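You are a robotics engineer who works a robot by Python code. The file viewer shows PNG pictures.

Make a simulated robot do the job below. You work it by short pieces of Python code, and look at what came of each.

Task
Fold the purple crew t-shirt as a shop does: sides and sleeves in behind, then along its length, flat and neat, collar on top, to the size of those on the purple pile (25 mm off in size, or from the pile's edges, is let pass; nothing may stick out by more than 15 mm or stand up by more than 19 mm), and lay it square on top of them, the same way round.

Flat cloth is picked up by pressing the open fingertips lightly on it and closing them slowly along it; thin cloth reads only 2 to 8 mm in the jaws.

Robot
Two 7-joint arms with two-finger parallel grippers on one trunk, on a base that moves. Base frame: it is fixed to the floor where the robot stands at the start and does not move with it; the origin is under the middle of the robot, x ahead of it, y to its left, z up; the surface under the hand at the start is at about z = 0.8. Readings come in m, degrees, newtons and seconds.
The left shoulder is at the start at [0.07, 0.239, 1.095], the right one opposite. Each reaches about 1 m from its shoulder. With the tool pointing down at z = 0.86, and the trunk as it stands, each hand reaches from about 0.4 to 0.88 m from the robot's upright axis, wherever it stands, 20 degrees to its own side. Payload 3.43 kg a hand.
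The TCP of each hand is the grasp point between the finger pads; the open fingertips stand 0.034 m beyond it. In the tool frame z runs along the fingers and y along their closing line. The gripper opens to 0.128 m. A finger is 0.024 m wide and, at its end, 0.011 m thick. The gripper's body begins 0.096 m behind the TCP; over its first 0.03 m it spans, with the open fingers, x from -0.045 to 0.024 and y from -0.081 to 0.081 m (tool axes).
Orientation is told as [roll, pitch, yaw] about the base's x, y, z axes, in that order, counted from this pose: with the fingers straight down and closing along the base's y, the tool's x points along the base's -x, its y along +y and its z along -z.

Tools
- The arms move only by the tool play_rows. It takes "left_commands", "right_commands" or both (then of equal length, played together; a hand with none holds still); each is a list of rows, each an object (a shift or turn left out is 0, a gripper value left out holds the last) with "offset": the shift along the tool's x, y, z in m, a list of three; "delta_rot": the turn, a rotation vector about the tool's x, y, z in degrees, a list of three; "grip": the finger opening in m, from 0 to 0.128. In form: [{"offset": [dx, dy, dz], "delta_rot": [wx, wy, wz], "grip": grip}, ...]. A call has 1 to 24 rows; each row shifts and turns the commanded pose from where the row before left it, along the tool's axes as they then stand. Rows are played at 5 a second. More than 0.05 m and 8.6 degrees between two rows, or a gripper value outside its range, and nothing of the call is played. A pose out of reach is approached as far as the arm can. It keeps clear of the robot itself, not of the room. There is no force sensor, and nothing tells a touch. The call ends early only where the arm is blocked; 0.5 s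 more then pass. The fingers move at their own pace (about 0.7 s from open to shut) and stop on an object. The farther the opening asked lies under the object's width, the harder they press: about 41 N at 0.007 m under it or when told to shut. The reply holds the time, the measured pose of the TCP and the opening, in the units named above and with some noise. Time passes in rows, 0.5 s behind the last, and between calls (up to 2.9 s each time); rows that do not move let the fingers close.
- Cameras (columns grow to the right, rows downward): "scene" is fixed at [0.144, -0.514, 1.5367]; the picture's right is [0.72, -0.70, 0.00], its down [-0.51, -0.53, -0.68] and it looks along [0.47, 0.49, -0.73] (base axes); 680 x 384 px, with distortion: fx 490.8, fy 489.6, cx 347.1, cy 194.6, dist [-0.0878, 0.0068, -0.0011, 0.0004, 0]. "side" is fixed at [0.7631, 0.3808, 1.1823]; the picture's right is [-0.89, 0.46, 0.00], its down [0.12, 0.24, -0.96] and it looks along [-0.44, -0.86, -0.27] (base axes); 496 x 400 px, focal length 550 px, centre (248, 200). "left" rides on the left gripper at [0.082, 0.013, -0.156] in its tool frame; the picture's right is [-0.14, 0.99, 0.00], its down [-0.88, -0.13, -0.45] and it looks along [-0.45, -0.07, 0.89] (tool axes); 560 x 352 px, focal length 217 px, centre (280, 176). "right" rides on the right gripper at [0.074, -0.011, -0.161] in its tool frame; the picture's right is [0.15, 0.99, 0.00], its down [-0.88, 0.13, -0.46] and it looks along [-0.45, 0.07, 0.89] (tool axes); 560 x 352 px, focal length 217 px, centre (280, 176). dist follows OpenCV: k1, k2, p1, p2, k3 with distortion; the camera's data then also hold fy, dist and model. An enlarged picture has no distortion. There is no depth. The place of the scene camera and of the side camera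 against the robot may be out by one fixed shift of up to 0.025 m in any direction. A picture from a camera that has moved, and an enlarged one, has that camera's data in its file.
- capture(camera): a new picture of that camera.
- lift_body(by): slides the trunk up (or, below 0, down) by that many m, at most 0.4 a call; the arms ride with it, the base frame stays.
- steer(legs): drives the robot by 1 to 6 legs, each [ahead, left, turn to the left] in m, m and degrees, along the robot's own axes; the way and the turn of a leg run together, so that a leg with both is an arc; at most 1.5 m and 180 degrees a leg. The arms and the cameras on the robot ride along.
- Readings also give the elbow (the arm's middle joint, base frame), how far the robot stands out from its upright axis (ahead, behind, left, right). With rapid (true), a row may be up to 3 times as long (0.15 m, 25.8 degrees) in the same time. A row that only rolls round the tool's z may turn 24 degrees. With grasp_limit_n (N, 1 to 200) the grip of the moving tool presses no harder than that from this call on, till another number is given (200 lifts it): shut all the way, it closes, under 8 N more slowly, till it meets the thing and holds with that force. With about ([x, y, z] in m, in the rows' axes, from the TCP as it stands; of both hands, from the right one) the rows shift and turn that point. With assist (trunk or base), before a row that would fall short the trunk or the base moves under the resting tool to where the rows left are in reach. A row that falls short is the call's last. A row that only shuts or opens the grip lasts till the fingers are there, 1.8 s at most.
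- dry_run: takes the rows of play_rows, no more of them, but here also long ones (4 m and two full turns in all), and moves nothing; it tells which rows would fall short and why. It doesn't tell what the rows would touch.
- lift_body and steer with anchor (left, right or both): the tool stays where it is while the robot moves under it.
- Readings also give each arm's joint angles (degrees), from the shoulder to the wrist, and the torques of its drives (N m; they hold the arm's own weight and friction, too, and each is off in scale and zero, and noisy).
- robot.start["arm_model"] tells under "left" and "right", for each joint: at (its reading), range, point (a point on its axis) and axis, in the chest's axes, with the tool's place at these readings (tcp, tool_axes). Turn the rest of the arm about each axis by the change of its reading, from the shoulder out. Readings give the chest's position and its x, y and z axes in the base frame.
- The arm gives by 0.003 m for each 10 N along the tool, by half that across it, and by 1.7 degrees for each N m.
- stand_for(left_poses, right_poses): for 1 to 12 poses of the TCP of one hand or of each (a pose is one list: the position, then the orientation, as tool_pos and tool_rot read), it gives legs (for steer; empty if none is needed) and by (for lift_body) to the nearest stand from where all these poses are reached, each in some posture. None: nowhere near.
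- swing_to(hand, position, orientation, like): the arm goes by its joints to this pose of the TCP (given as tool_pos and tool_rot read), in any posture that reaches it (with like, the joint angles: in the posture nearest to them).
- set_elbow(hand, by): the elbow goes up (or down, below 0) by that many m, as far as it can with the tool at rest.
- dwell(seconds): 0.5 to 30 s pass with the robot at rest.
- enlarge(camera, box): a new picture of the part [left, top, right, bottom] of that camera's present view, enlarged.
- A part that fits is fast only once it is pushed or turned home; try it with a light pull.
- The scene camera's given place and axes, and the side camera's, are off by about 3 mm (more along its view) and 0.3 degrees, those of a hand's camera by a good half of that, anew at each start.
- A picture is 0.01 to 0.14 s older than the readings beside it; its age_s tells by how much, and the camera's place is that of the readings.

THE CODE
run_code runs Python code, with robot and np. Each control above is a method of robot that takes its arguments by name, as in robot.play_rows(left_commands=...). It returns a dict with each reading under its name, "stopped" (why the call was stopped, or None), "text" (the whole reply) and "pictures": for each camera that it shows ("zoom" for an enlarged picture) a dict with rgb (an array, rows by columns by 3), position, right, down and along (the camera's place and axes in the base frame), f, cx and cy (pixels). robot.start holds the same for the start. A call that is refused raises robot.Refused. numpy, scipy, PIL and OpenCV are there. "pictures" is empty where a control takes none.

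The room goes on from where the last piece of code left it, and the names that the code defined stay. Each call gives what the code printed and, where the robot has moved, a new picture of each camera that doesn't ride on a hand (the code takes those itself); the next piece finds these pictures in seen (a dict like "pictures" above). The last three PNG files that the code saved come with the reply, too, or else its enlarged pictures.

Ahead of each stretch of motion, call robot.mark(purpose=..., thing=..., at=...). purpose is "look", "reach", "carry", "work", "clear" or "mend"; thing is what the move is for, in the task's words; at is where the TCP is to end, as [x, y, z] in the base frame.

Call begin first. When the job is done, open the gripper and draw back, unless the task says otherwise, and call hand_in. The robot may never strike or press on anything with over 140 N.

Request:
begin()

```text
The code runs in /workdir/runs/start0.
t: 0.0
left_tool_pos: [0.6684, -0.0836, 1.0715]
left_tool_rot: [0.1, 0.0, -0.1]
left_width: 0.128
left_joint angles: [105.5, -3.0, -80.3, 55.6, -82.0, 105.8, -119.1]
left_joint torques: [27.38, 3.37, 7.23, -1.65, -0.16, -0.09, 0.07]
left_elbow: [0.479, 0.185, 1.214]
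right_tool_pos: [0.428, -0.4216, 1.0837]
right_tool_rot: [0.1, 0.1, 0.1]
right_width: 0.128
right_joint angles: [-8.2, 122.4, 23.2, 117.9, -55.8, 85.7, -144.3]
right_joint torques: [10.09, 17.47, 6.35, -5.63, -0.08, -0.03, -0.03]
right_elbow: [0.134, -0.594, 1.329]
trunk travel left (down, up): [-0.575, 0.365]
robot x, y, heading: [0.001, 0.0034, 0.2]
stands out: [0.72, 0.3, 0.3, 0.68]
chest position: [0.004, -0.0023, 1.0945]
chest axes: [[1.0, 0.0, -0.0037], [0.0, 1.0, 0.0021], [0.0037, -0.0021, 1.0]]
at 0 s; pictures: scene, side
```

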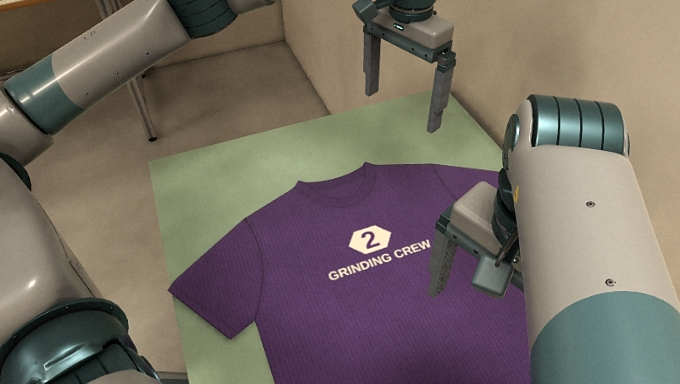

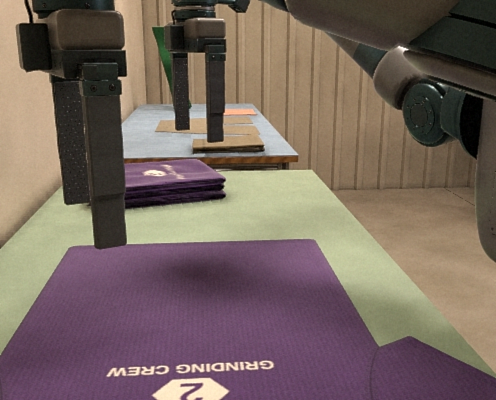

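```python
from PIL import Image
import json
print(robot.start.keys())
for k,v in robot.start.items():
    if k not in('pictures','text'): print(k, v)
P={}
for c in ['left','right','scene','side']:
    r=robot.capture(camera=c)
    p=r['pictures'][c]; P[c]=p
    print(c,{k:v for k,v in p.items() if k!='rgb'})
for c in ['left','right']:
    Image.fromarray(P[c]['rgb']).resize((1120,704),Image.LANCZOS).save(f'{c}0.png')
```

```text
dict_keys(['stopped', 'text', 't', 'left_tool_pos', 'left_tool_rot', 'left_width', 'left_joint angles', 'left_joint torques', 'left_elbow', 'right_tool_pos', 'right_tool_rot', 'right_width', 'right_joint angles', 'right_joint torques', 'right_elbow', 'trunk travel left (down, up)', 'robot x, y, heading', 'stands out', 'chest position', 'chest axes', 'pictures', 'arm_model'])
stopped None
t 0.0
left_tool_pos [0.6684, -0.0836, 1.0715]
left_tool_rot [0.1, 0.0, -0.1]
left_width 0.128
left_joint angles [105.5, -3.0, -80.3, 55.6, -82.0, 105.8, -119.1]
left_joint torques [27.38, 3.37, 7.23, -1.65, -0.16, -0.09, 0.07]
left_elbow [0.479, 0.185, 1.214]
right_tool_pos [0.428, -0.4216, 1.0837]
right_tool_rot [0.1, 0.1, 0.1]
right_width 0.128
right_joint angles [-8.2, 122.4, 23.2, 117.9, -55.8, 85.7, -144.3]
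right_joint torques [10.09, 17.47, 6.35, -5.63, -0.08, -0.03, -0.03]
right_elbow [0.134, -0.594, 1.329]
trunk travel left (down, up) [-0.575, 0.365]
robot x, y, heading [0.001, 0.0034, 0.2]
stands out [0.72, 0.3, 0.3, 0.68]
chest position [0.004, -0.0023, 1.0945]
chest axes [[1.0, 0.0, -0.0037], [0.0, 1.0, 0.0021], [0.0037, -0.0021, 1.0]]
arm_model {'left': {'at': [105.5, -2.96, -80.31, 55.6, -82.01, 105.76, -119.08], 'range': [[-66.0, 170.0], [-23.0, 147.0], [-147.0, 147.0], [2.0, 144.0], [-164.0, 164.0], [-115.0, 115.0], [-172.0, 172.0]], 'point': [[0.066, 0.1655, 0.0003], [0.066, 0.2417, 0.0001], [0.1895, 0.2351, 0.0349], [0.4747, 0.1877, 0.1209], [0.5525, 0.1138, 0.1552], [0.6589, -0.0786, 0.2186], [0.6593, -0.0788, 0.1636]], 'axis': [[0.0, -1.0, 0.0021], [-0.2708, 0.002, 0.9626], [-0.9614, 0.0512, -0.2705], [0.2585, -0.17, -0.9509], [-0.465, 0.8409, -0.2768], [0.8744, 0.4851, 0.0048], [-0.0068, 0.0024, 1.0]], 'slides': [False, False, False, False, False, False, False], 'tcp': [0.6605, -0.0792, -0.0174], 'tool_axes': [[-1.0, 0.001, -0.0068], [0.001, 1.0, -0.0024], [0.0068, -0.0024, -1.0]]}, 'right': {'at': [-8.2, 122.42, 23.25, 117.93, -55.84, 85.72, -144.33], 'range': [[-66.0, 170.0], [-23.0, 147.0], [-147.0, 147.0], [2.0, 144.0], [-164.0, 164.0], [-115.0, 115.0], [-172.0, 172.0]], 'point': [[0.066, -0.161, 0.0009], [0.066, -0.2372, 0.0011], [0.0755, -0.3455, 0.0695], [0.1291, -0.5915, 0.2358], [0.2331, -0.5498, 0.2466], [0.4185, -0.4165, 0.2303], [0.4188, -0.4167, 0.1753]], 'axis': [[0.0, -1.0, 0.0021], [-0.9903, 0.0003, 0.1389], [0.0745, -0.8431, 0.5326], [-0.2831, 0.4942, 0.822], [0.8099, 0.5822, -0.0711], [-0.584, 0.8117, -0.0061], [0.0064, -0.0029, -1.0]], 'slides': [False, False, False, False, False, False, False], 'tcp': [0.42, -0.4172, -0.0057], 'tool_axes':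 [[-1.0, -0.0011, -0.0064], [-0.0011, 1.0, -0.0029], [0.0064, -0.0029, -1.0]]}}
left {'position': array([ 0.5862, -0.0719,  1.2267]), 'right': array([0.1455, 0.9893, 0.002 ]), 'down': array([ 0.8805, -0.1304,  0.4558]), 'along': array([ 0.4512, -0.0645, -0.8901]), 'f': 216.6, 'cx': 280.0, 'cy': 176.0, 'age_s': 0.022}
right {'position': array([ 0.3548, -0.4331,  1.2434]), 'right': array([-0.1479,  0.9889,  0.0024]), 'down': array([0.8802, 0.1305, 0.4563]), 'along': array([ 0.451 ,  0.0696, -0.8899]), 'f': 216.6, 'cx': 280.0, 'cy': 176.0, 'age_s': 0.033}
scene {'position': array([ 0.144 , -0.514 ,  1.5367]), 'right': array([ 0.7185, -0.6956,  0.    ]), 'down': array([-0.5095, -0.5262, -0.6808]), 'along': array([ 0.4736,  0.4892, -0.7324]), 'f': 490.8, 'cx': 347.1, 'cy': 194.6, 'fy': 489.6, 'dist': array([-0.0878,  0.0068, -0.0011,  0.0004,  0.    ]), 'model': 'radial', 'age_s': 0.123}
side {'position': array([0.7631, 0.3808, 1.1823]), 'right': array([-0.8894,  0.4572,  0.    ]), 'down': array([ 0.1247,  0.2426, -0.9621]), 'along': array([-0.4399, -0.8556, -0.2728]), 'f': 549.5, 'cx': 248.0, 'cy': 200.0, 'age_s': 0.094}
at 0 s; pictures: left0.png, right0.png
```

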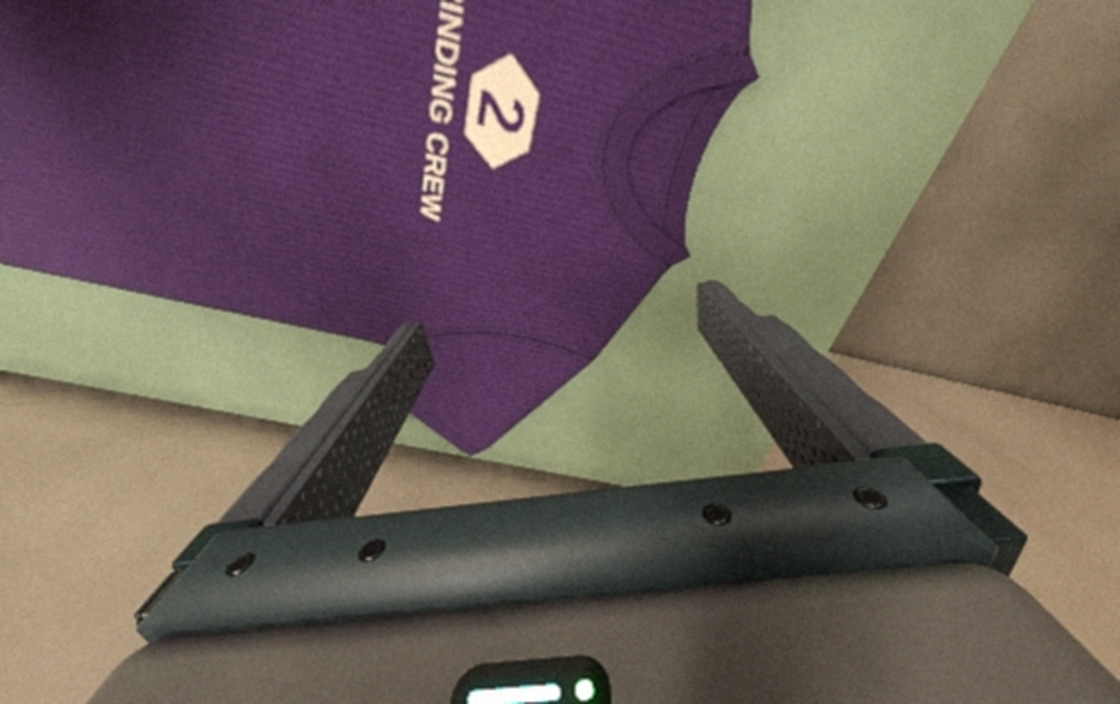

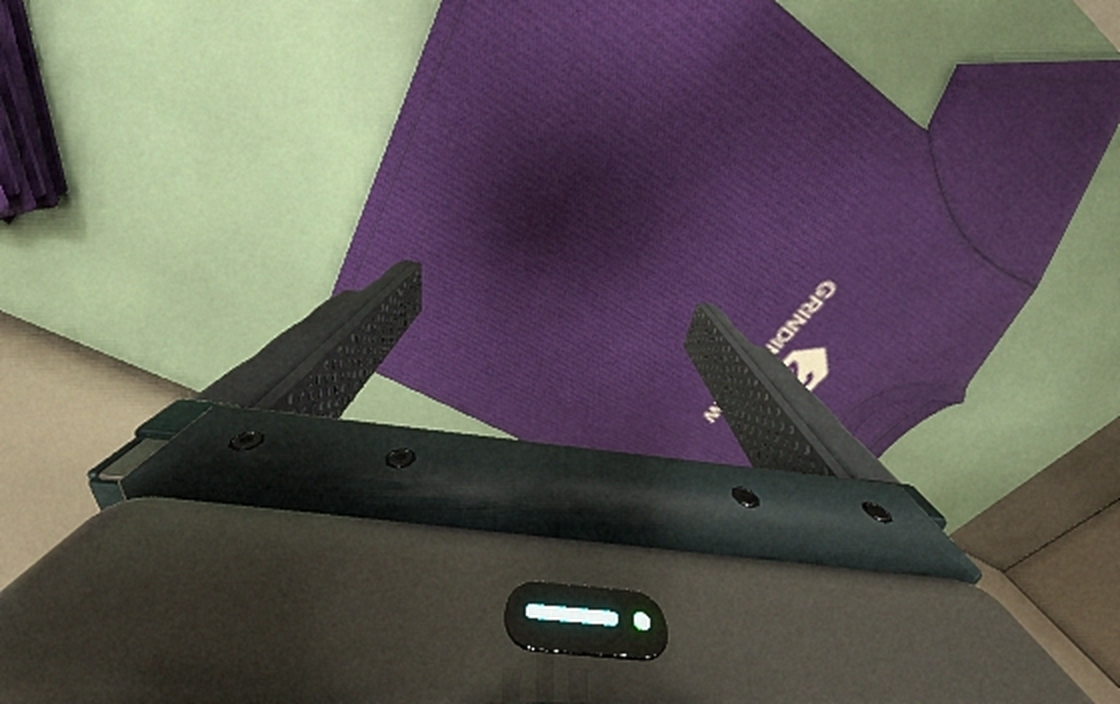

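```python
import cv2
from PIL import ImageDraw
def proj(p,X):
    X=np.asarray(X,float); d=X-p['position']
    z=d@p['along']; x=d@p['right']/z; y=d@p['down']/z
    if 'dist' in p and p.get('dist') is not None:
        k1,k2,p1,p2,k3=p['dist']; r2=x*x+y*y
        rad=1+k1*r2+k2*r2**2+k3*r2**3
        x,y=x*rad+2*p1*x*y+p2*(r2+2*x*x), y*rad+p1*(r2+2*y*y)+2*p2*x*y
    return np.stack([p['cx']+p['f']*x,p['cy']+p.get('fy',p['f'])*y],-1),z
def ray(p,u,v):
    x=(u-p['cx'])/p['f']; y=(v-p['cy'])/p.get('fy',p['f'])
    if 'dist' in p and p.get('dist') is not None:
        x,y=cv2.undistortPoints(np.array([[[x,y]]],float),np.eye(3),np.array(p['dist']))[0,0]
    d=p['along']+x*p['right']+y*p['down']; return d/np.linalg.norm(d)
def onz(p,u,v,z=0.8):
    d=ray(p,u,v); return p['position']+d*(z-p['position'][2])/d[2]
def tri(obs):
    A=np.zeros((3,3));b=np.zeros(3)
    for p,u,v in obs:
        d=ray(p,u,v);M=np.eye(3)-np.outer(d,d);A+=M;b+=M@p['position']
    X=np.linalg.solve(A,b)
    return X,[np.round(proj(p,X)[0]-[u,v],1) for p,u,v in obs]
def ortho(p,z=0.8,xr=(0.1,1.1),yr=(-1.3,0.4),s=700,grid=0.1):
    # picture up = +x, picture left = +y
    H=int((xr[1]-xr[0])*s);W=int((yr[1]-yr[0])*s)
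    xs=xr[1]-(np.arange(H)+.5)/s; ys=yr[1]-(np.arange(W)+.5)/s
    X=np.stack(np.broadcast_arrays(xs[:,None],ys[None,:],z),-1)
    uv,d=proj(p,X); uv[d<0.02]=-10
    im=cv2.remap(p['rgb'],(uv[...,0]-.5).astype('f4'),(uv[...,1]-.5).astype('f4'),cv2.INTER_CUBIC)
    im=Image.fromarray(im); D=ImageDraw.Draw(im,'RGBA')
    if grid:
        for x in np.arange(np.ceil(xr[0]/grid)*grid,xr[1],grid):
            r=(xr[1]-x)*s; D.line([0,r,W,r],fill=(255,255,0,70)); D.text((2,r),f'{x:.2f}',fill=(255,255,0,255))
        for y in np.arange(np.ceil(yr[0]/grid)*grid,yr[1],grid):
            c=(yr[1]-y)*s; D.line([c,0,c,H],fill=(255,255,0,70)); D.text((c+2,2),f'{y:.2f}',fill=(255,255,0,255))
    return im
ortho(P['scene']).save('o1.png');ortho(P['side']).save('o2.png');ortho(P['right']).save('o3.png')
```

```text
at 0 s; pictures: o1.png, o2.png, o3.png
```

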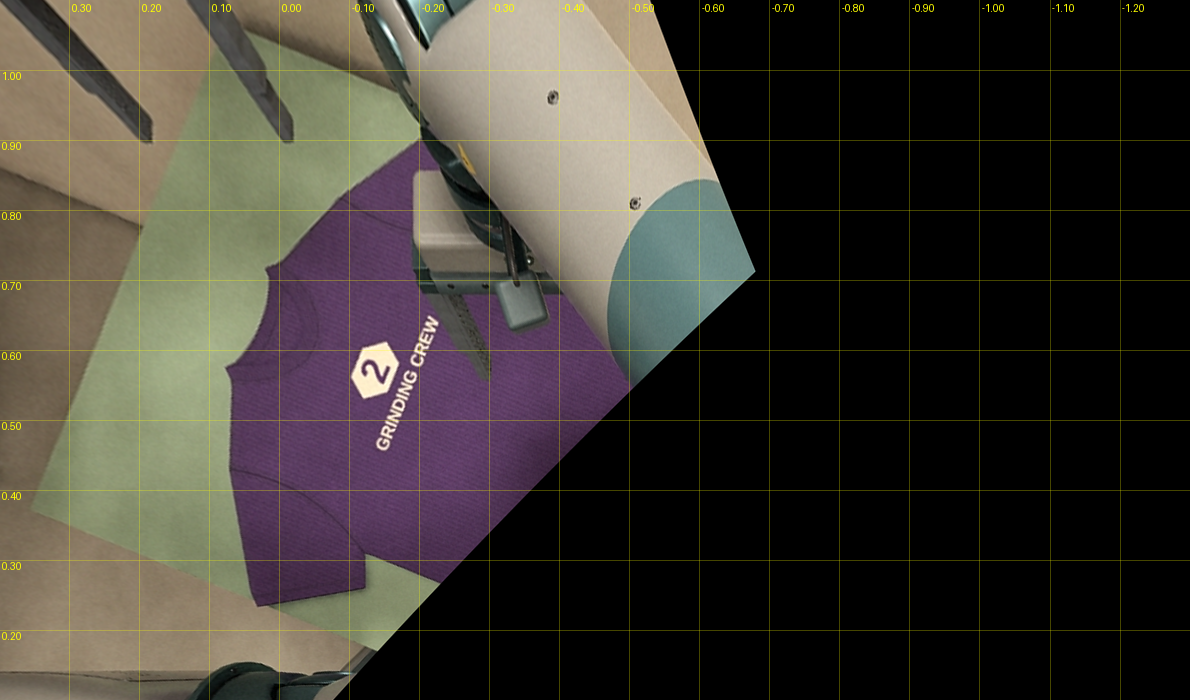

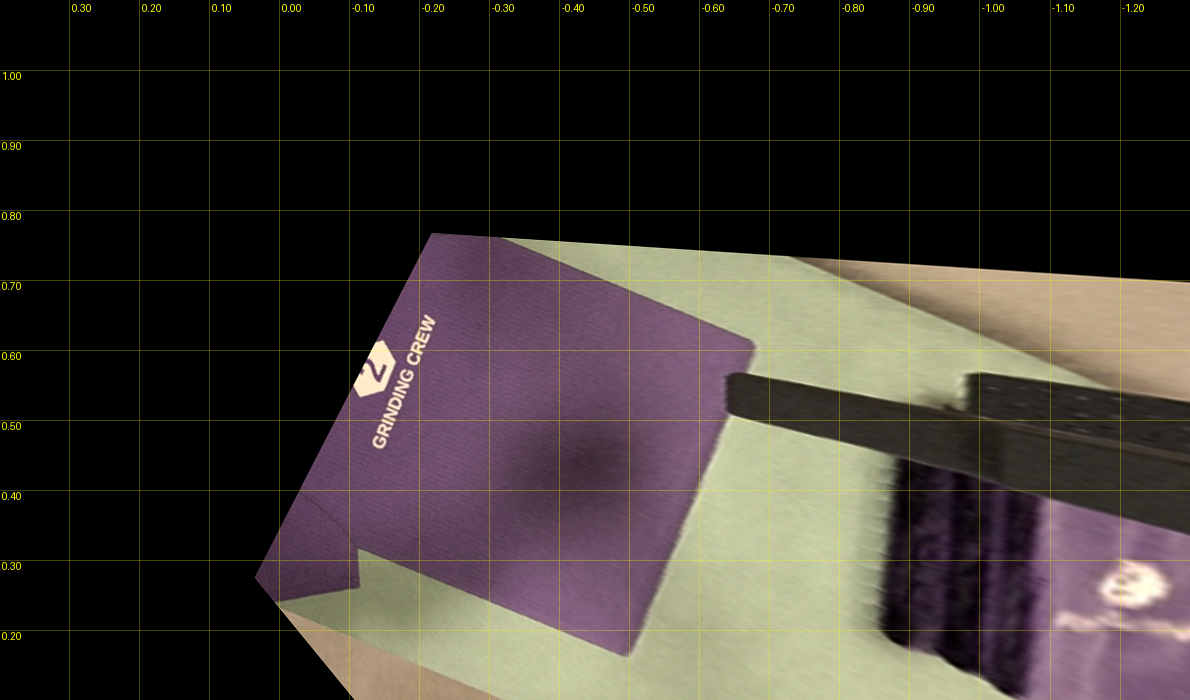

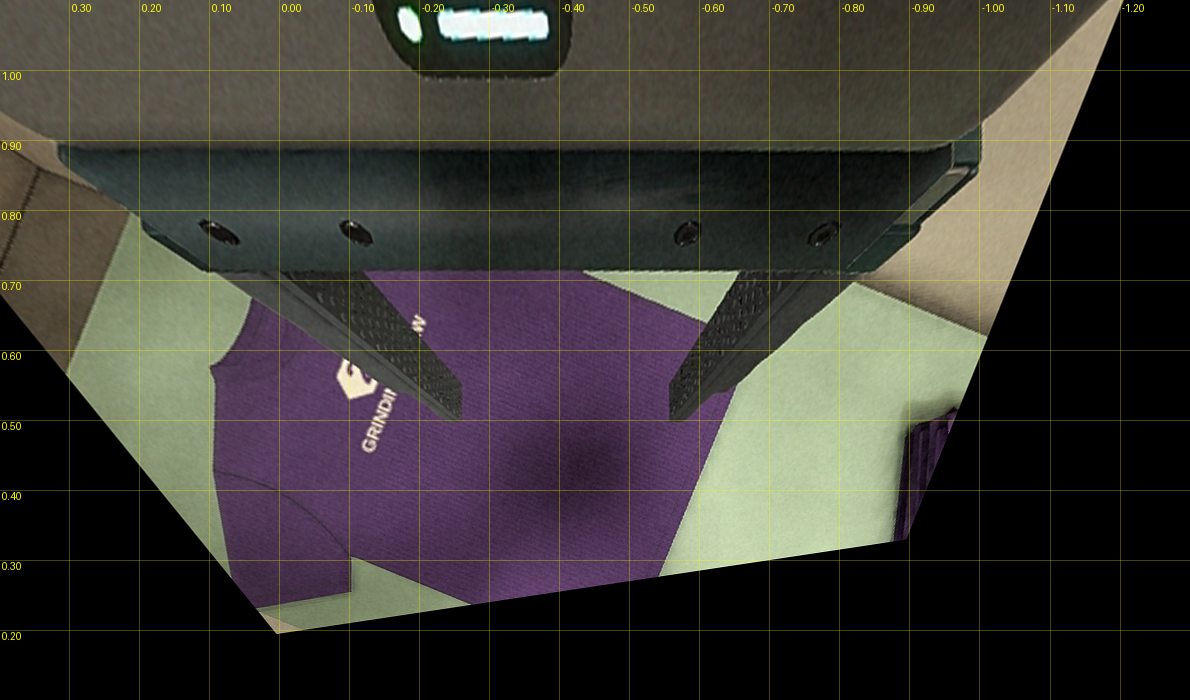

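```python
ortho(P['left'],xr=(0.1,1.1),yr=(-0.8,0.4),s=900).save('o1.png')
r=robot.enlarge(camera='side',box=[100,130,260,230]); Zp=r['pictures']['zoom']
print({k:v for k,v in Zp.items() if k!='rgb'},Zp['rgb'].shape)
Image.fromarray(Zp['rgb']).save('z1.png')
r=robot.enlarge(camera='right',box=[0,0,100,140]); Zp2=r['pictures']['zoom']
Image.fromarray(Zp2['rgb']).save('z2.png')
print({k:v for k,v in Zp2.items() if k!='rgb'},Zp2['rgb'].shape)
```

```text
{'position': array([0.7631, 0.3808, 1.1823]), 'right': array([-0.8894,  0.4572,  0.    ]), 'down': array([ 0.1247,  0.2426, -0.9621]), 'along': array([-0.4399, -0.8556, -0.2728]), 'f': 1703.4, 'cx': 458.8, 'cy': 262.0, 'age_s': 0.094} (400, 496, 3)
{'position': array([ 0.3548, -0.4331,  1.2434]), 'right': array([-0.1479,  0.9889,  0.0024]), 'down': array([0.8802, 0.1305, 0.4563]), 'along': array([ 0.451 ,  0.0696, -0.8899]), 'f': 544.7, 'cx': 704.0, 'cy': 442.5, 'age_s': 0.033} (352, 560, 3)
at 0 s; pictures: o1.png, z1.png, z2.png
```

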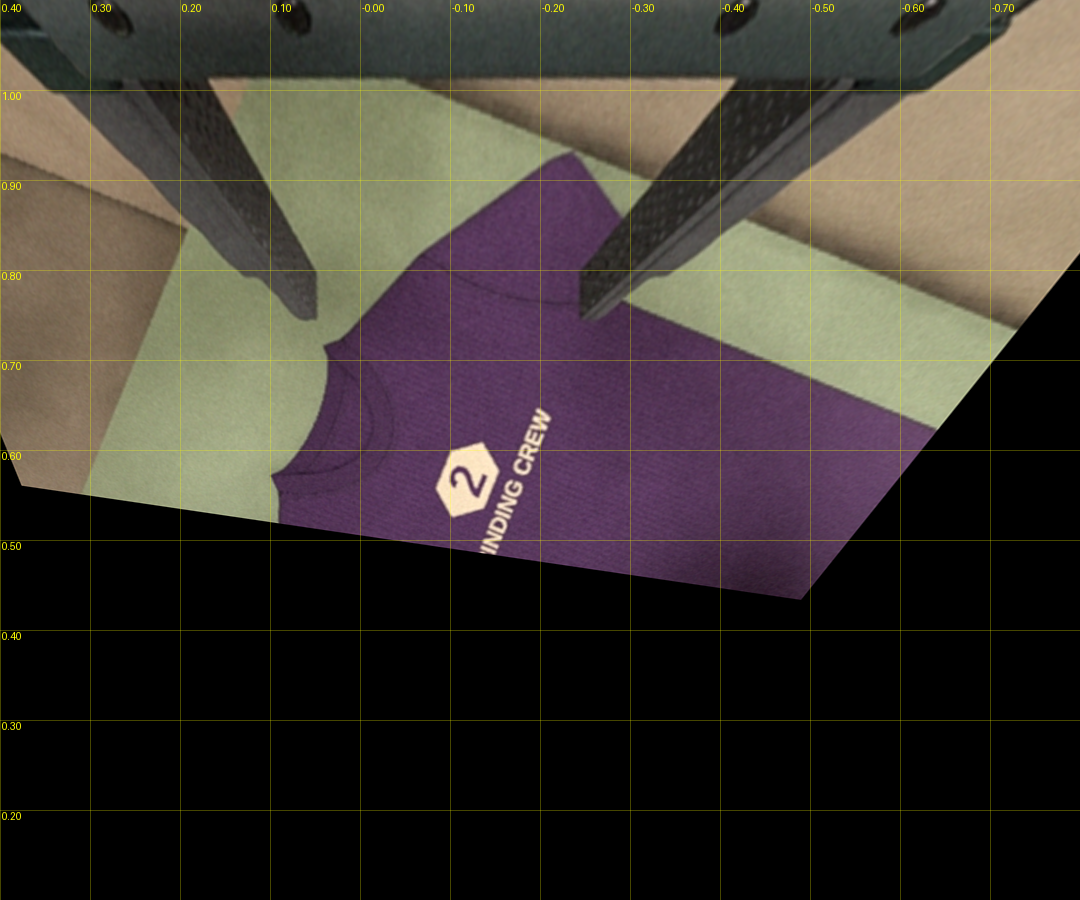

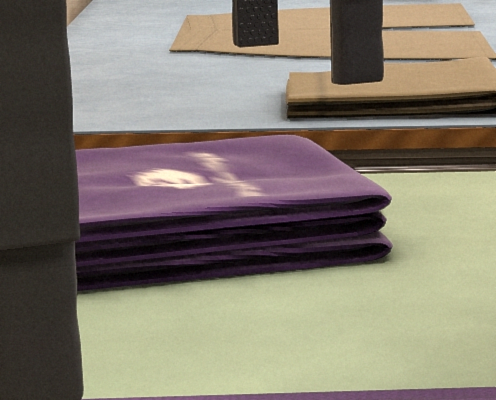

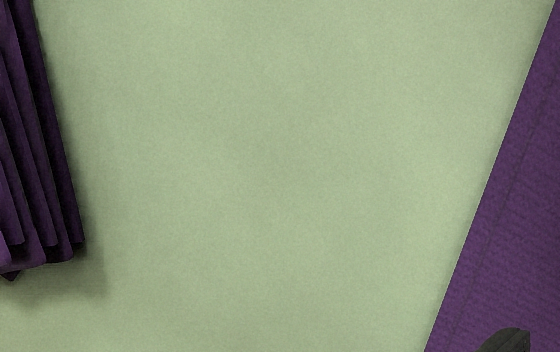

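```python
def zoom(cam,box,name=None,sc=1):
    p=robot.enlarge(camera=cam,box=box)['pictures']['zoom']
    if name:
        im=Image.fromarray(p['rgb']); 
        if sc!=1: im=im.resize((int(im.width*sc),int(im.height*sc)),Image.LANCZOS)
        im.save(name)
    return p
ZL=zoom('left',[190,10,400,142],'a.png',2)
ZR=zoom('right',[340,115,510,235],'b.png',2)
ZS=zoom('scene',[270,140,470,300],'c.png',2)
```

```text
at 0 s; pictures: a.png, b.png, c.png
```

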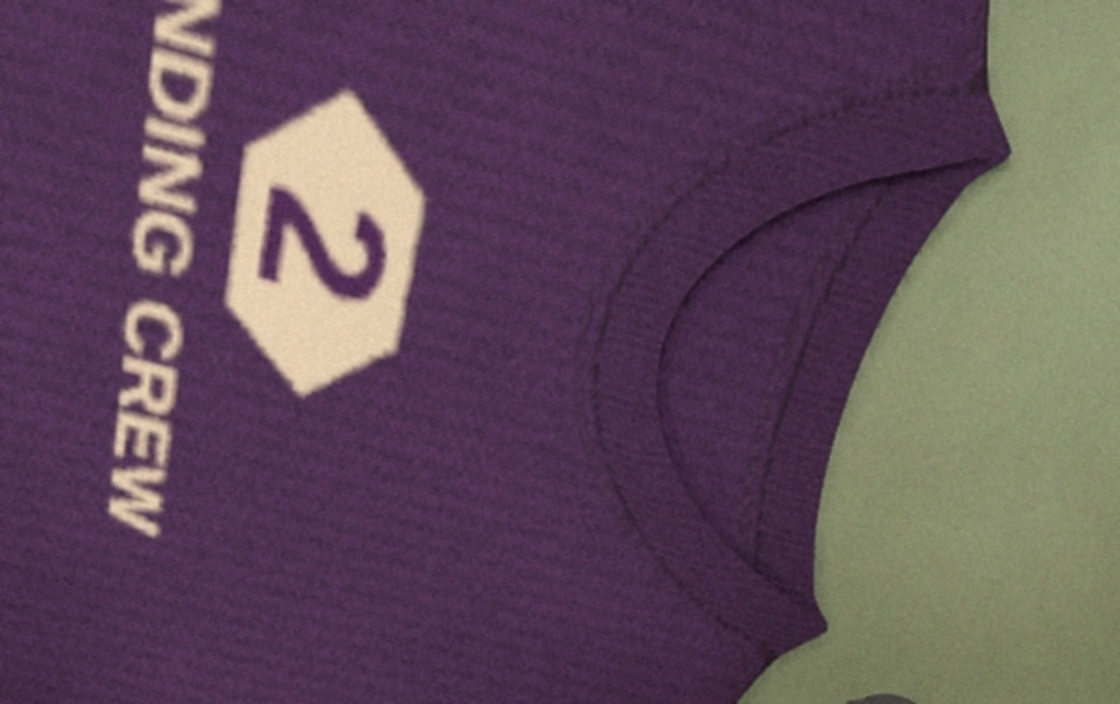

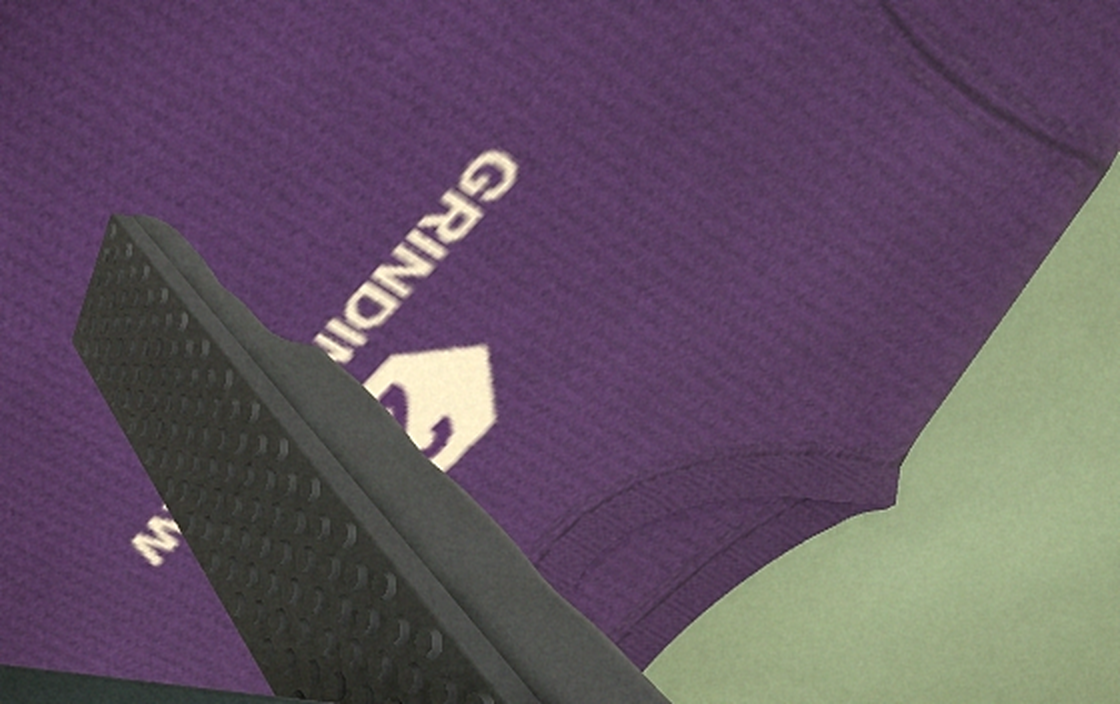

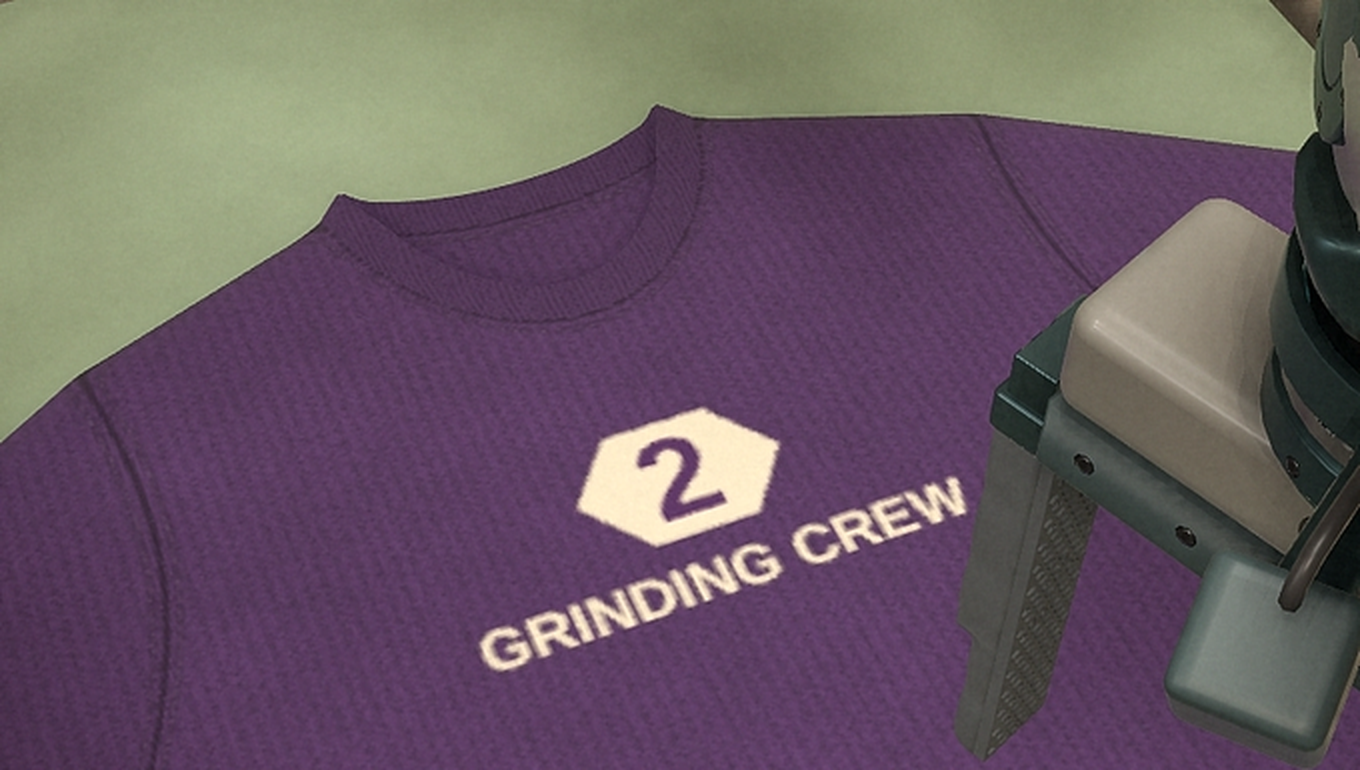

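```python
F={'neckN':[(ZL,1011/2,153/2),(ZR,895/2,505/2),(ZS,341/2,194/2)],
'hexN':[(ZL,349/2,89/2),(ZR,487/2,345/2),(ZS,577/2,512/2)],
'hexNT':[(ZL,425/2,197/2),(ZR,497/2,419/2),(ZS,603/2,437/2)],
'Wtop':[(ZL,159/2,537/2),(ZR,159/2,567/2),(ZS,961/2,477/2)]}
for k,o in F.items():
    print(k,tri(o[:2]),onz(*o[2],z=0.8), onz(*o[0]),onz(*o[1]))
a=zoom('scene',[160,270,274,350],'a.png',1.5)
b=zoom('side',[260,215,343,282],'b.png',2)
c=zoom('side',[160,145,243,212],'c.png',2); ZP=c
```

```text
neckN (array([0.5724446 , 0.09706557, 0.80453473]), [array([-0.8,  1.3]), array([ 0.8, -0.5])]) [0.5761384  0.07779567 0.8       ] [0.57168567 0.09935209 0.8       ] [0.57520848 0.10192684 0.8       ]
hexN (array([ 0.52659566, -0.10260988,  0.80567458]), [array([-0.4,  1.3]), array([ 0.7, -0.6])]) [ 0.52933242 -0.12024874  0.8       ] [ 0.52519306 -0.10264383  0.8       ] [ 0.52939123 -0.09875218  0.8       ]
hexNT (array([ 0.55750797, -0.08448777,  0.80525359]), [array([-0.3,  0.9]), array([ 0.5, -0.4])]) [ 0.56300611 -0.10064484  0.8       ] [ 0.5566931  -0.08435079  0.8       ] [ 0.56038334 -0.08062037  0.8       ]
Wtop (array([ 0.64650864, -0.19541446,  0.80527491]), [array([-0.4,  1.2]), array([ 0.6, -0.8])]) [ 0.65085805 -0.21389649  0.8       ] [ 0.64649255 -0.19642487  0.8       ] [ 0.65091763 -0.19288816  0.8       ]
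at 0 s; pictures: a.png, b.png, c.png
```

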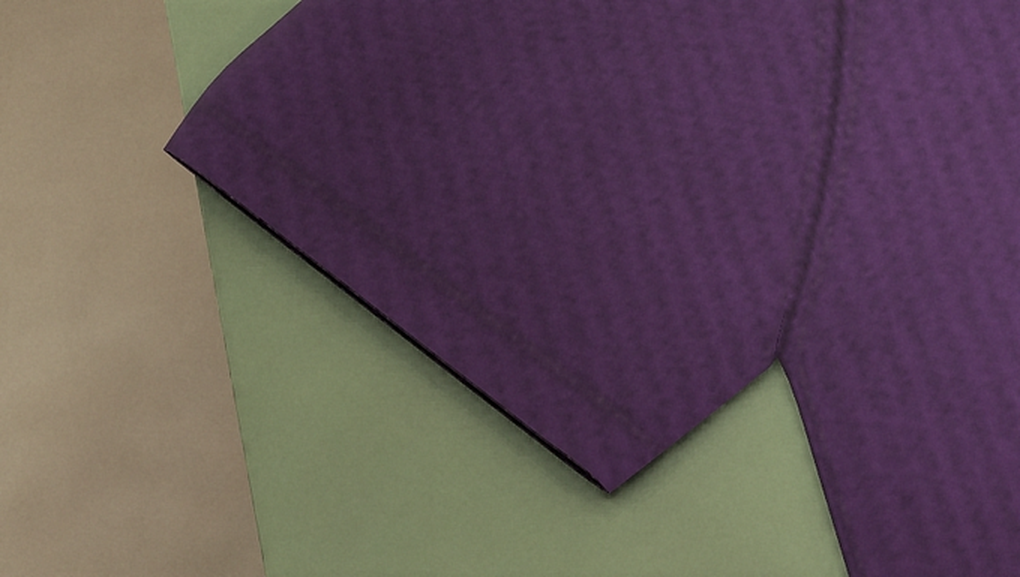

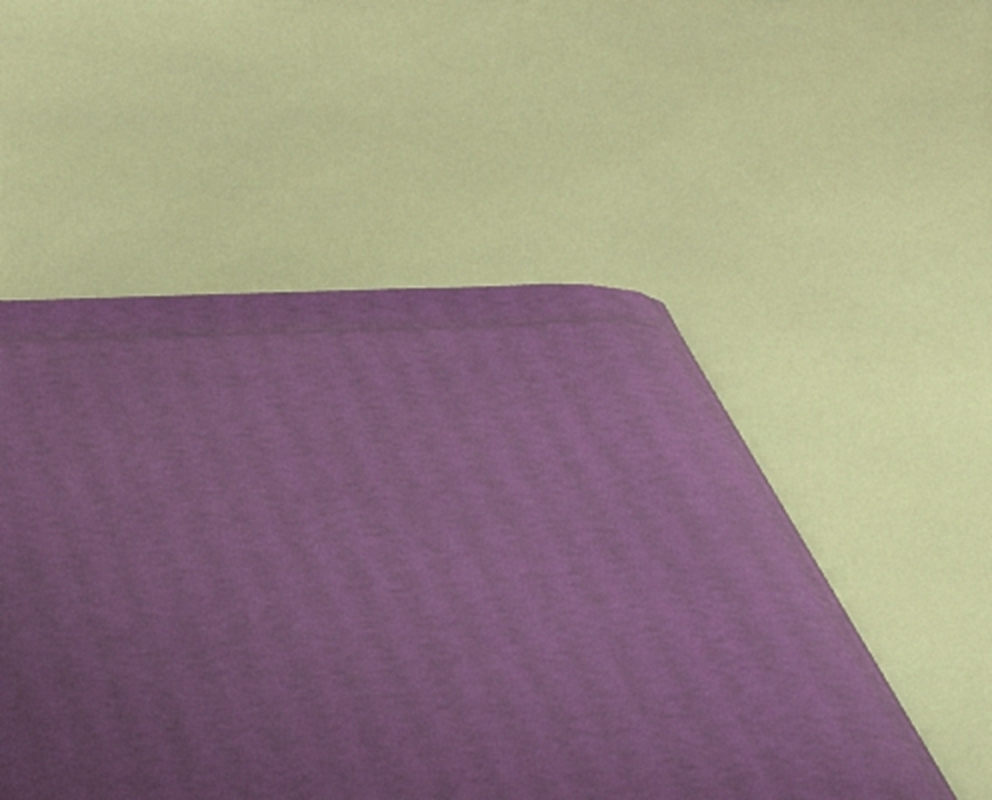

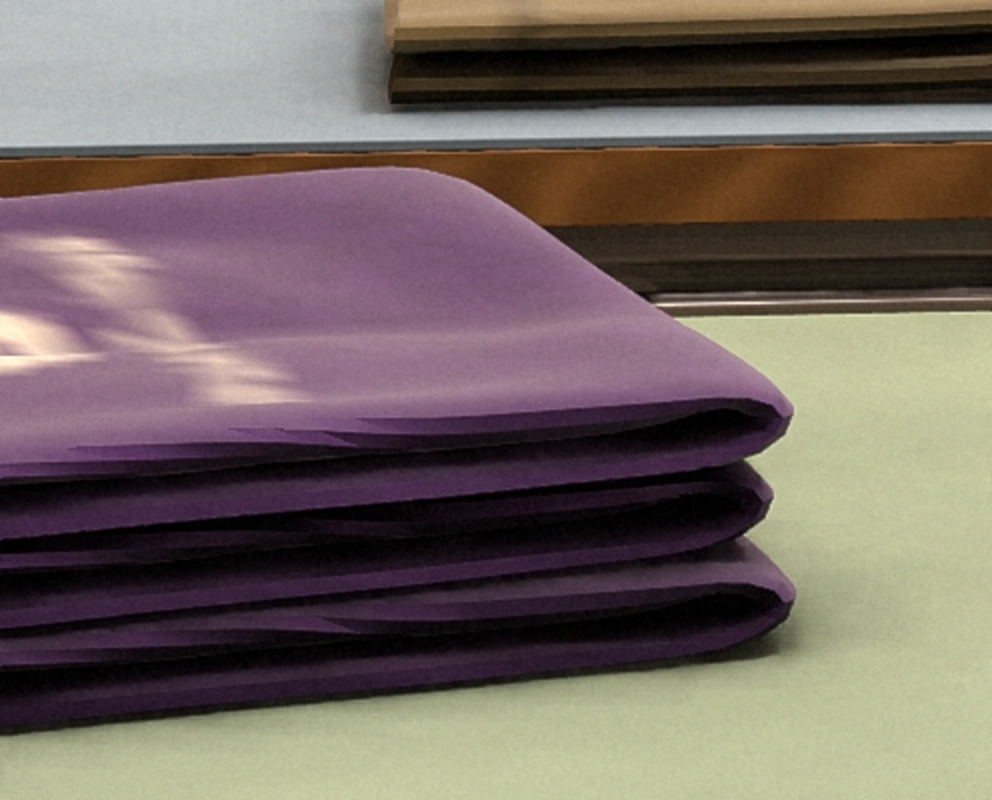

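```python
ZD=zoom('side',[90,320,290,400],'a.png',2)
ZD2=zoom('side',[330,290,496,400],'b.png',2)
ZR2=zoom('right',[440,10,560,160],'c.png',2)
```

```text
at 0 s; pictures: a.png, b.png, c.png
```

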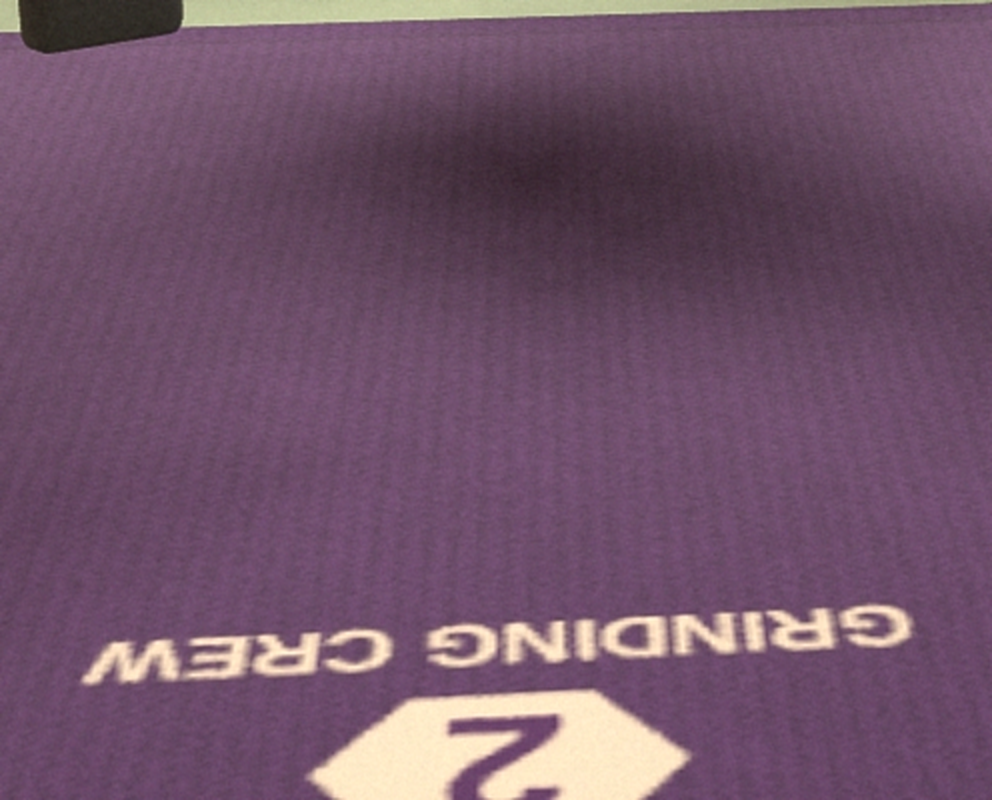

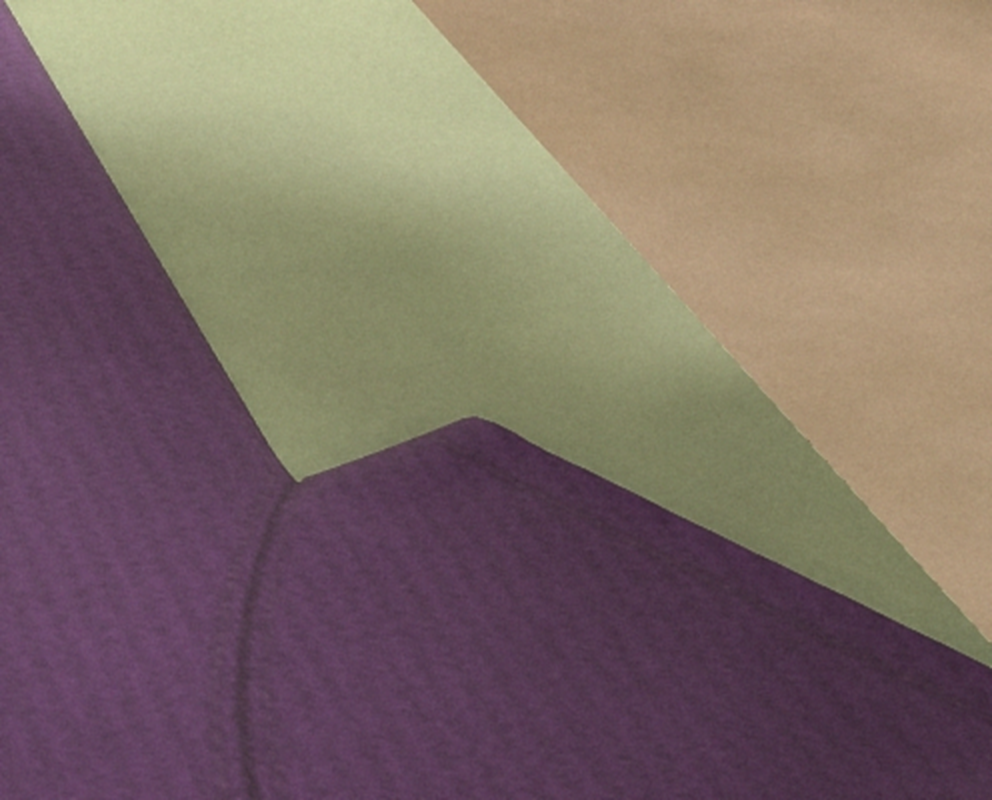

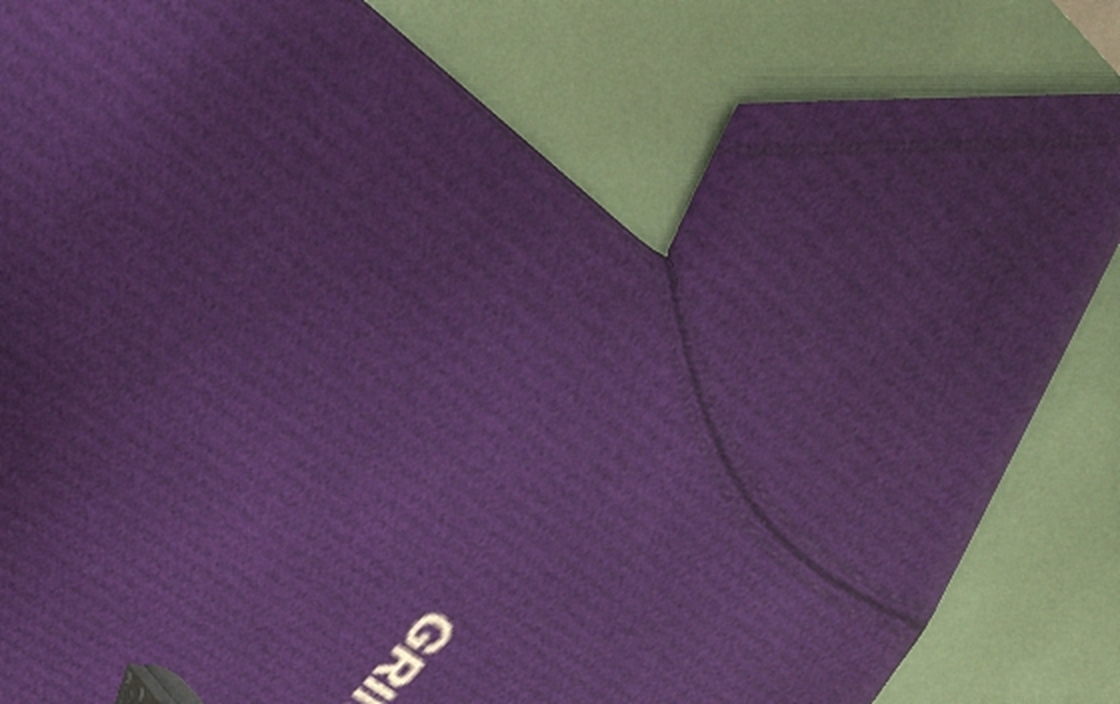

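```python
from scipy.optimize import least_squares
from scipy.spatial.transform import Rotation as Rot
def corr(p,sh,rv):
    q=dict(p);R=Rot.from_rotvec(rv).as_matrix()
    q['position']=p['position']+sh
    for k in('right','down','along'): q[k]=R@p[k]
    return q
# obs: name -> list of (camname,pic,u,v)
O={
'neckN':[('left',ZL,505.5,76.5),('right',ZR,447.5,252.5),('scene',ZS,170.5,97)],
'neckF':[('left',ZL,413.5,315),('scene',ZS,328.5,52.3)],
'hexN':[('left',ZL,174.5,44.5),('right',ZR,243.5,172.5),('scene',ZS,288.5,256),('side',ZD,346,377.5)],
'hexNT':[('left',ZL,212.5,98.5),('right',ZR,248.5,209.5),('scene',ZS,301.5,218.5)],
'hexF':[('left',ZL,151,199.5),('scene',ZS,390,221),('side',ZD,152.5,388)],
'hexNB':[('left',ZL,122.5,74.5),('right',ZR,196.5,176.5),('scene',ZS,328.5,273.5),('side',ZD,298.5,344.5)],
'hexFB':[('left',ZL,112.5,151.5),('scene',ZS,380.5,256),('side',ZD,204,349.5)],
'Wtop':[('left',ZL,79.5,268.5),('right',ZR,79.5,283.5),('scene',ZS,480.5,238.5),('side',ZD,40.5,342.5)],
'pitN':[('right',ZR2,333.5,128.5),('side',ZD2,149.5,241),('scene',a if False else zoom('scene',[160,270,274,350]),778/1.5,357/1.5)],
'shN':[('right',ZR2,463,313),('scene',ZS,40.5,187)],
}
names=list(O); cams=['left','right','scene','side']
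X0=np.array([onz(*O[n][0][1:],z=0.805) for n in names])
def unpack(x):
    sh=x[:3]; C={}
    for i,c in enumerate(cams):
        C[c]=(x[3+6*i:6+6*i]+(sh if c in('scene','side') else 0),x[6+6*i:9+6*i])
    return C,x[27:].reshape(-1,3)
def res(x):
    C,X=unpack(x); r=[x[:3]/0.015]
    for i,c in enumerate(cams):
        k=1 if c in('scene','side') else 0.55
        r+= [x[3+6*i:6+6*i]/(0.002*k), x[6+6*i:9+6*i]/(np.radians(0.2)*k)]
    for j,n in enumerate(names):
        for c,p,u,v in O[n]:
            r.append((proj(corr(p,*C[c]),X[j])[0]-[u,v])/0.7)
    r.append((X[:8,2]-X[:8,2].mean())/0.0005)
    return np.concatenate(r)
s=least_squares(res,np.r_[np.zeros(27),X0.ravel()]); CAL,XX=unpack(s.x)
print(s.cost, s.x[:3])
for c in cams: print(c,CAL[c][0].round(4),np.degrees(CAL[c][1]).round(2))
for n,x in zip(names,XX): print(n,x.round(4))
def fix(p,c): return corr(p,*CAL[c]) if c in('scene','side') else p
ortho(fix(P['side'],'side'),z=0.804,xr=(0.1,0.8),yr=(-1.0,0.1),s=1100).save('a.png')
ortho(fix(Zp,'side'),z=0.855,xr=(0.05,0.6),yr=(-1.3,-0.7),s=1400,grid=0.05).save('b.png')
```

```text
17.399532029913928 [-0.00471804  0.01515573  0.0074611 ]
left [ 0.0001 -0.0001  0.0001] [-0.05 -0.02 -0.04]
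right [-0.0001  0.     -0.0001] [ 0.07  0.02 -0.01]
scene [-0.0046  0.0153  0.0075] [ 0.03 -0.01  0.08]
side [-0.0049  0.0153  0.0076] [-0.04  0.03  0.07]
neckN [0.5723 0.0963 0.8058]
neckF [0.7141 0.0386 0.806 ]
hexN [ 0.5263 -0.1027  0.8059]
hexNT [ 0.5576 -0.0845  0.8063]
hexF [ 0.6089 -0.1353  0.8062]
hexNB [ 0.536  -0.137   0.8059]
hexFB [ 0.5774 -0.1538  0.806 ]
Wtop [ 0.6463 -0.1958  0.8059]
pitN [ 0.3051 -0.1028  0.8031]
shN [0.4262 0.089  0.8069]
at 0 s; pictures: a.png, b.png
```

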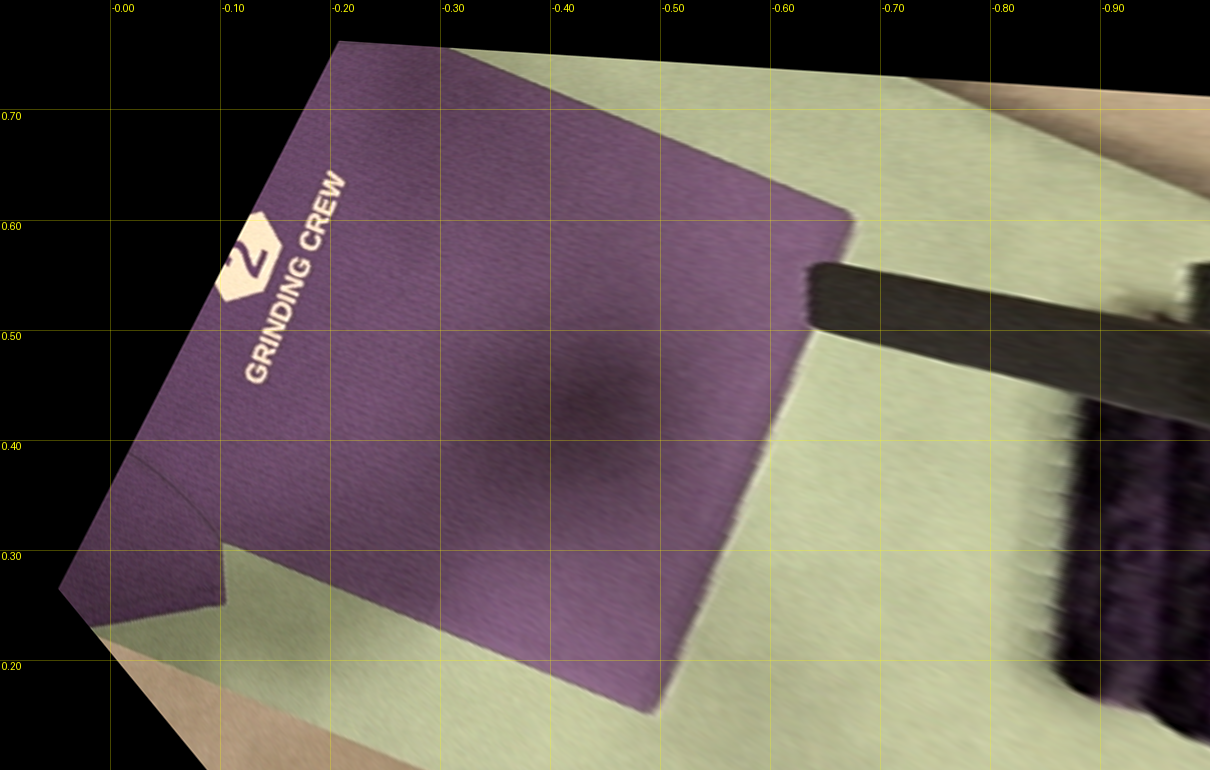

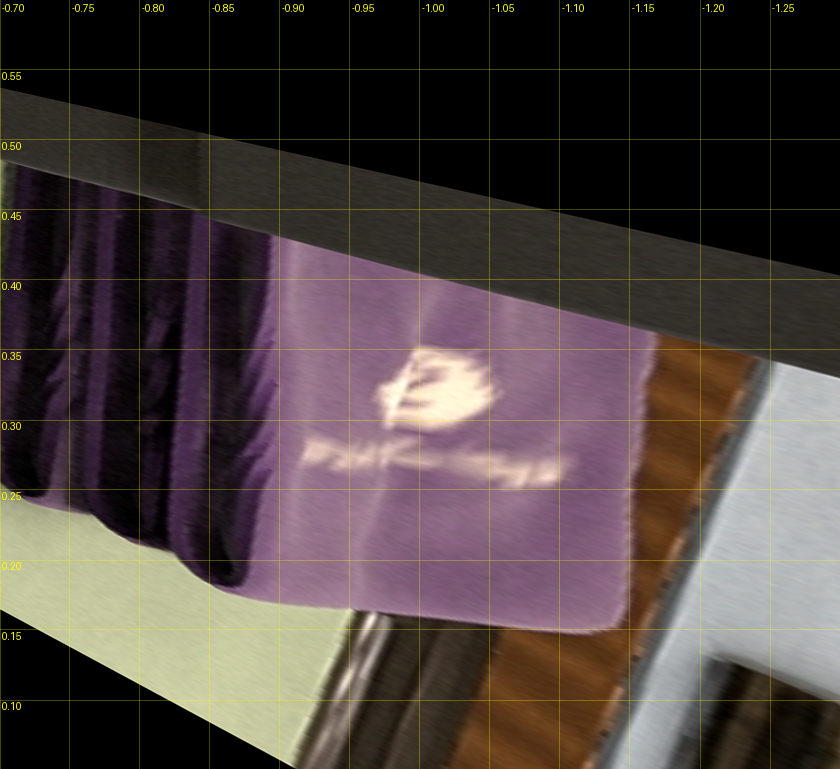

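```python
TH=np.radians(-22.0)
U=np.array([np.cos(TH),np.sin(TH),0]);V=np.array([-np.sin(TH),np.cos(TH),0]);Z=np.array([0,0,1.])
def W(u,v,z): return u*U+v*V+z*Z
def uv(X): X=np.asarray(X); return np.array([X[:2]@U[:2],X[:2]@V[:2]]+list(X[2:]))
R0=np.diag([-1.,1,-1])
def Rrpy(r): return Rot.from_euler('xyz',r,degrees=True).as_matrix()@R0
def rpy(R): return Rot.from_matrix(R@R0).as_euler('xyz',degrees=True)
def Rlean(yaw,lean=0,dirv=U):
    # body of gripper leans toward dirv by lean degrees
    return Rot.from_rotvec(np.cross(Z,dirv)*np.radians(lean)).as_matrix()@Rrpy([0,0,yaw])
TIP=0.034
def tcp(tip,R): return np.asarray(tip)-TIP*R[:,2]
def orthoT(p,z=0.805,ur=(0.15,1.0),vr=(-0.55,0.45),s=1000,grid=0.05):
    H=int((ur[1]-ur[0])*s);Wd=int((vr[1]-vr[0])*s)
    us=ur[1]-(np.arange(H)+.5)/s; vs=vr[1]-(np.arange(Wd)+.5)/s
    X=us[:,None,None]*U+vs[None,:,None]*V+z*Z
    q,d=proj(p,X); q[d<0.02]=-10
    im=Image.fromarray(cv2.remap(p['rgb'],(q[...,0]-.5).astype('f4'),(q[...,1]-.5).astype('f4'),cv2.INTER_CUBIC)); D=ImageDraw.Draw(im,'RGBA')
    if grid:
        for x in np.arange(np.ceil(ur[0]/grid)*grid,ur[1],grid):
            r=(ur[1]-x)*s; D.line([0,r,Wd,r],fill=(255,255,0,50)); D.text((2,r),f'{x:.2f}',fill=(255,255,0,255))
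        for y in np.arange(np.ceil(vr[0]/grid)*grid,vr[1],grid):
            c=(vr[1]-y)*s; D.line([c,0,c,H],fill=(255,255,0,50)); D.text((c+2,2),f'{y:.2f}',fill=(255,255,0,255))
    return im
orthoT(fix(P['scene'],'scene'),vr=(-0.5,0.55)).save('a.png')
orthoT(fix(P['side'],'side'),z=0.80,vr=(-1.3,0.2),s=800).save('b.png')
orthoT(P['left']).save('c.png')
def poses(v,yaw):
    out=[]
    for u,z,l in [(0.428,0.80,0),(0.70,1.03,0),(0.455,0.81,-35),(0.714,0.80,0),(0.44,1.03,0),(0.69,0.81,20)]:
        R=Rlean(yaw,l); out.append(list(tcp(W(u,v,z),R))+list(rpy(R)))
    return out
r=robot.stand_for(left_poses=poses(0.238,68),right_poses=poses(-0.375,-112)); print(r)
```

```text
{'stopped': None, 'text': 'legs: [[0.15, 0.075, 0.0], [0.0, 0.0, -15.0]]\nby: 0.2', 'legs': [[0.15, 0.075, 0.0], [0.0, 0.0, -15.0]], 'by': 0.2, 'pictures': {}}
at 0 s; pictures: scene, side, a.png, b.png, c.png
```

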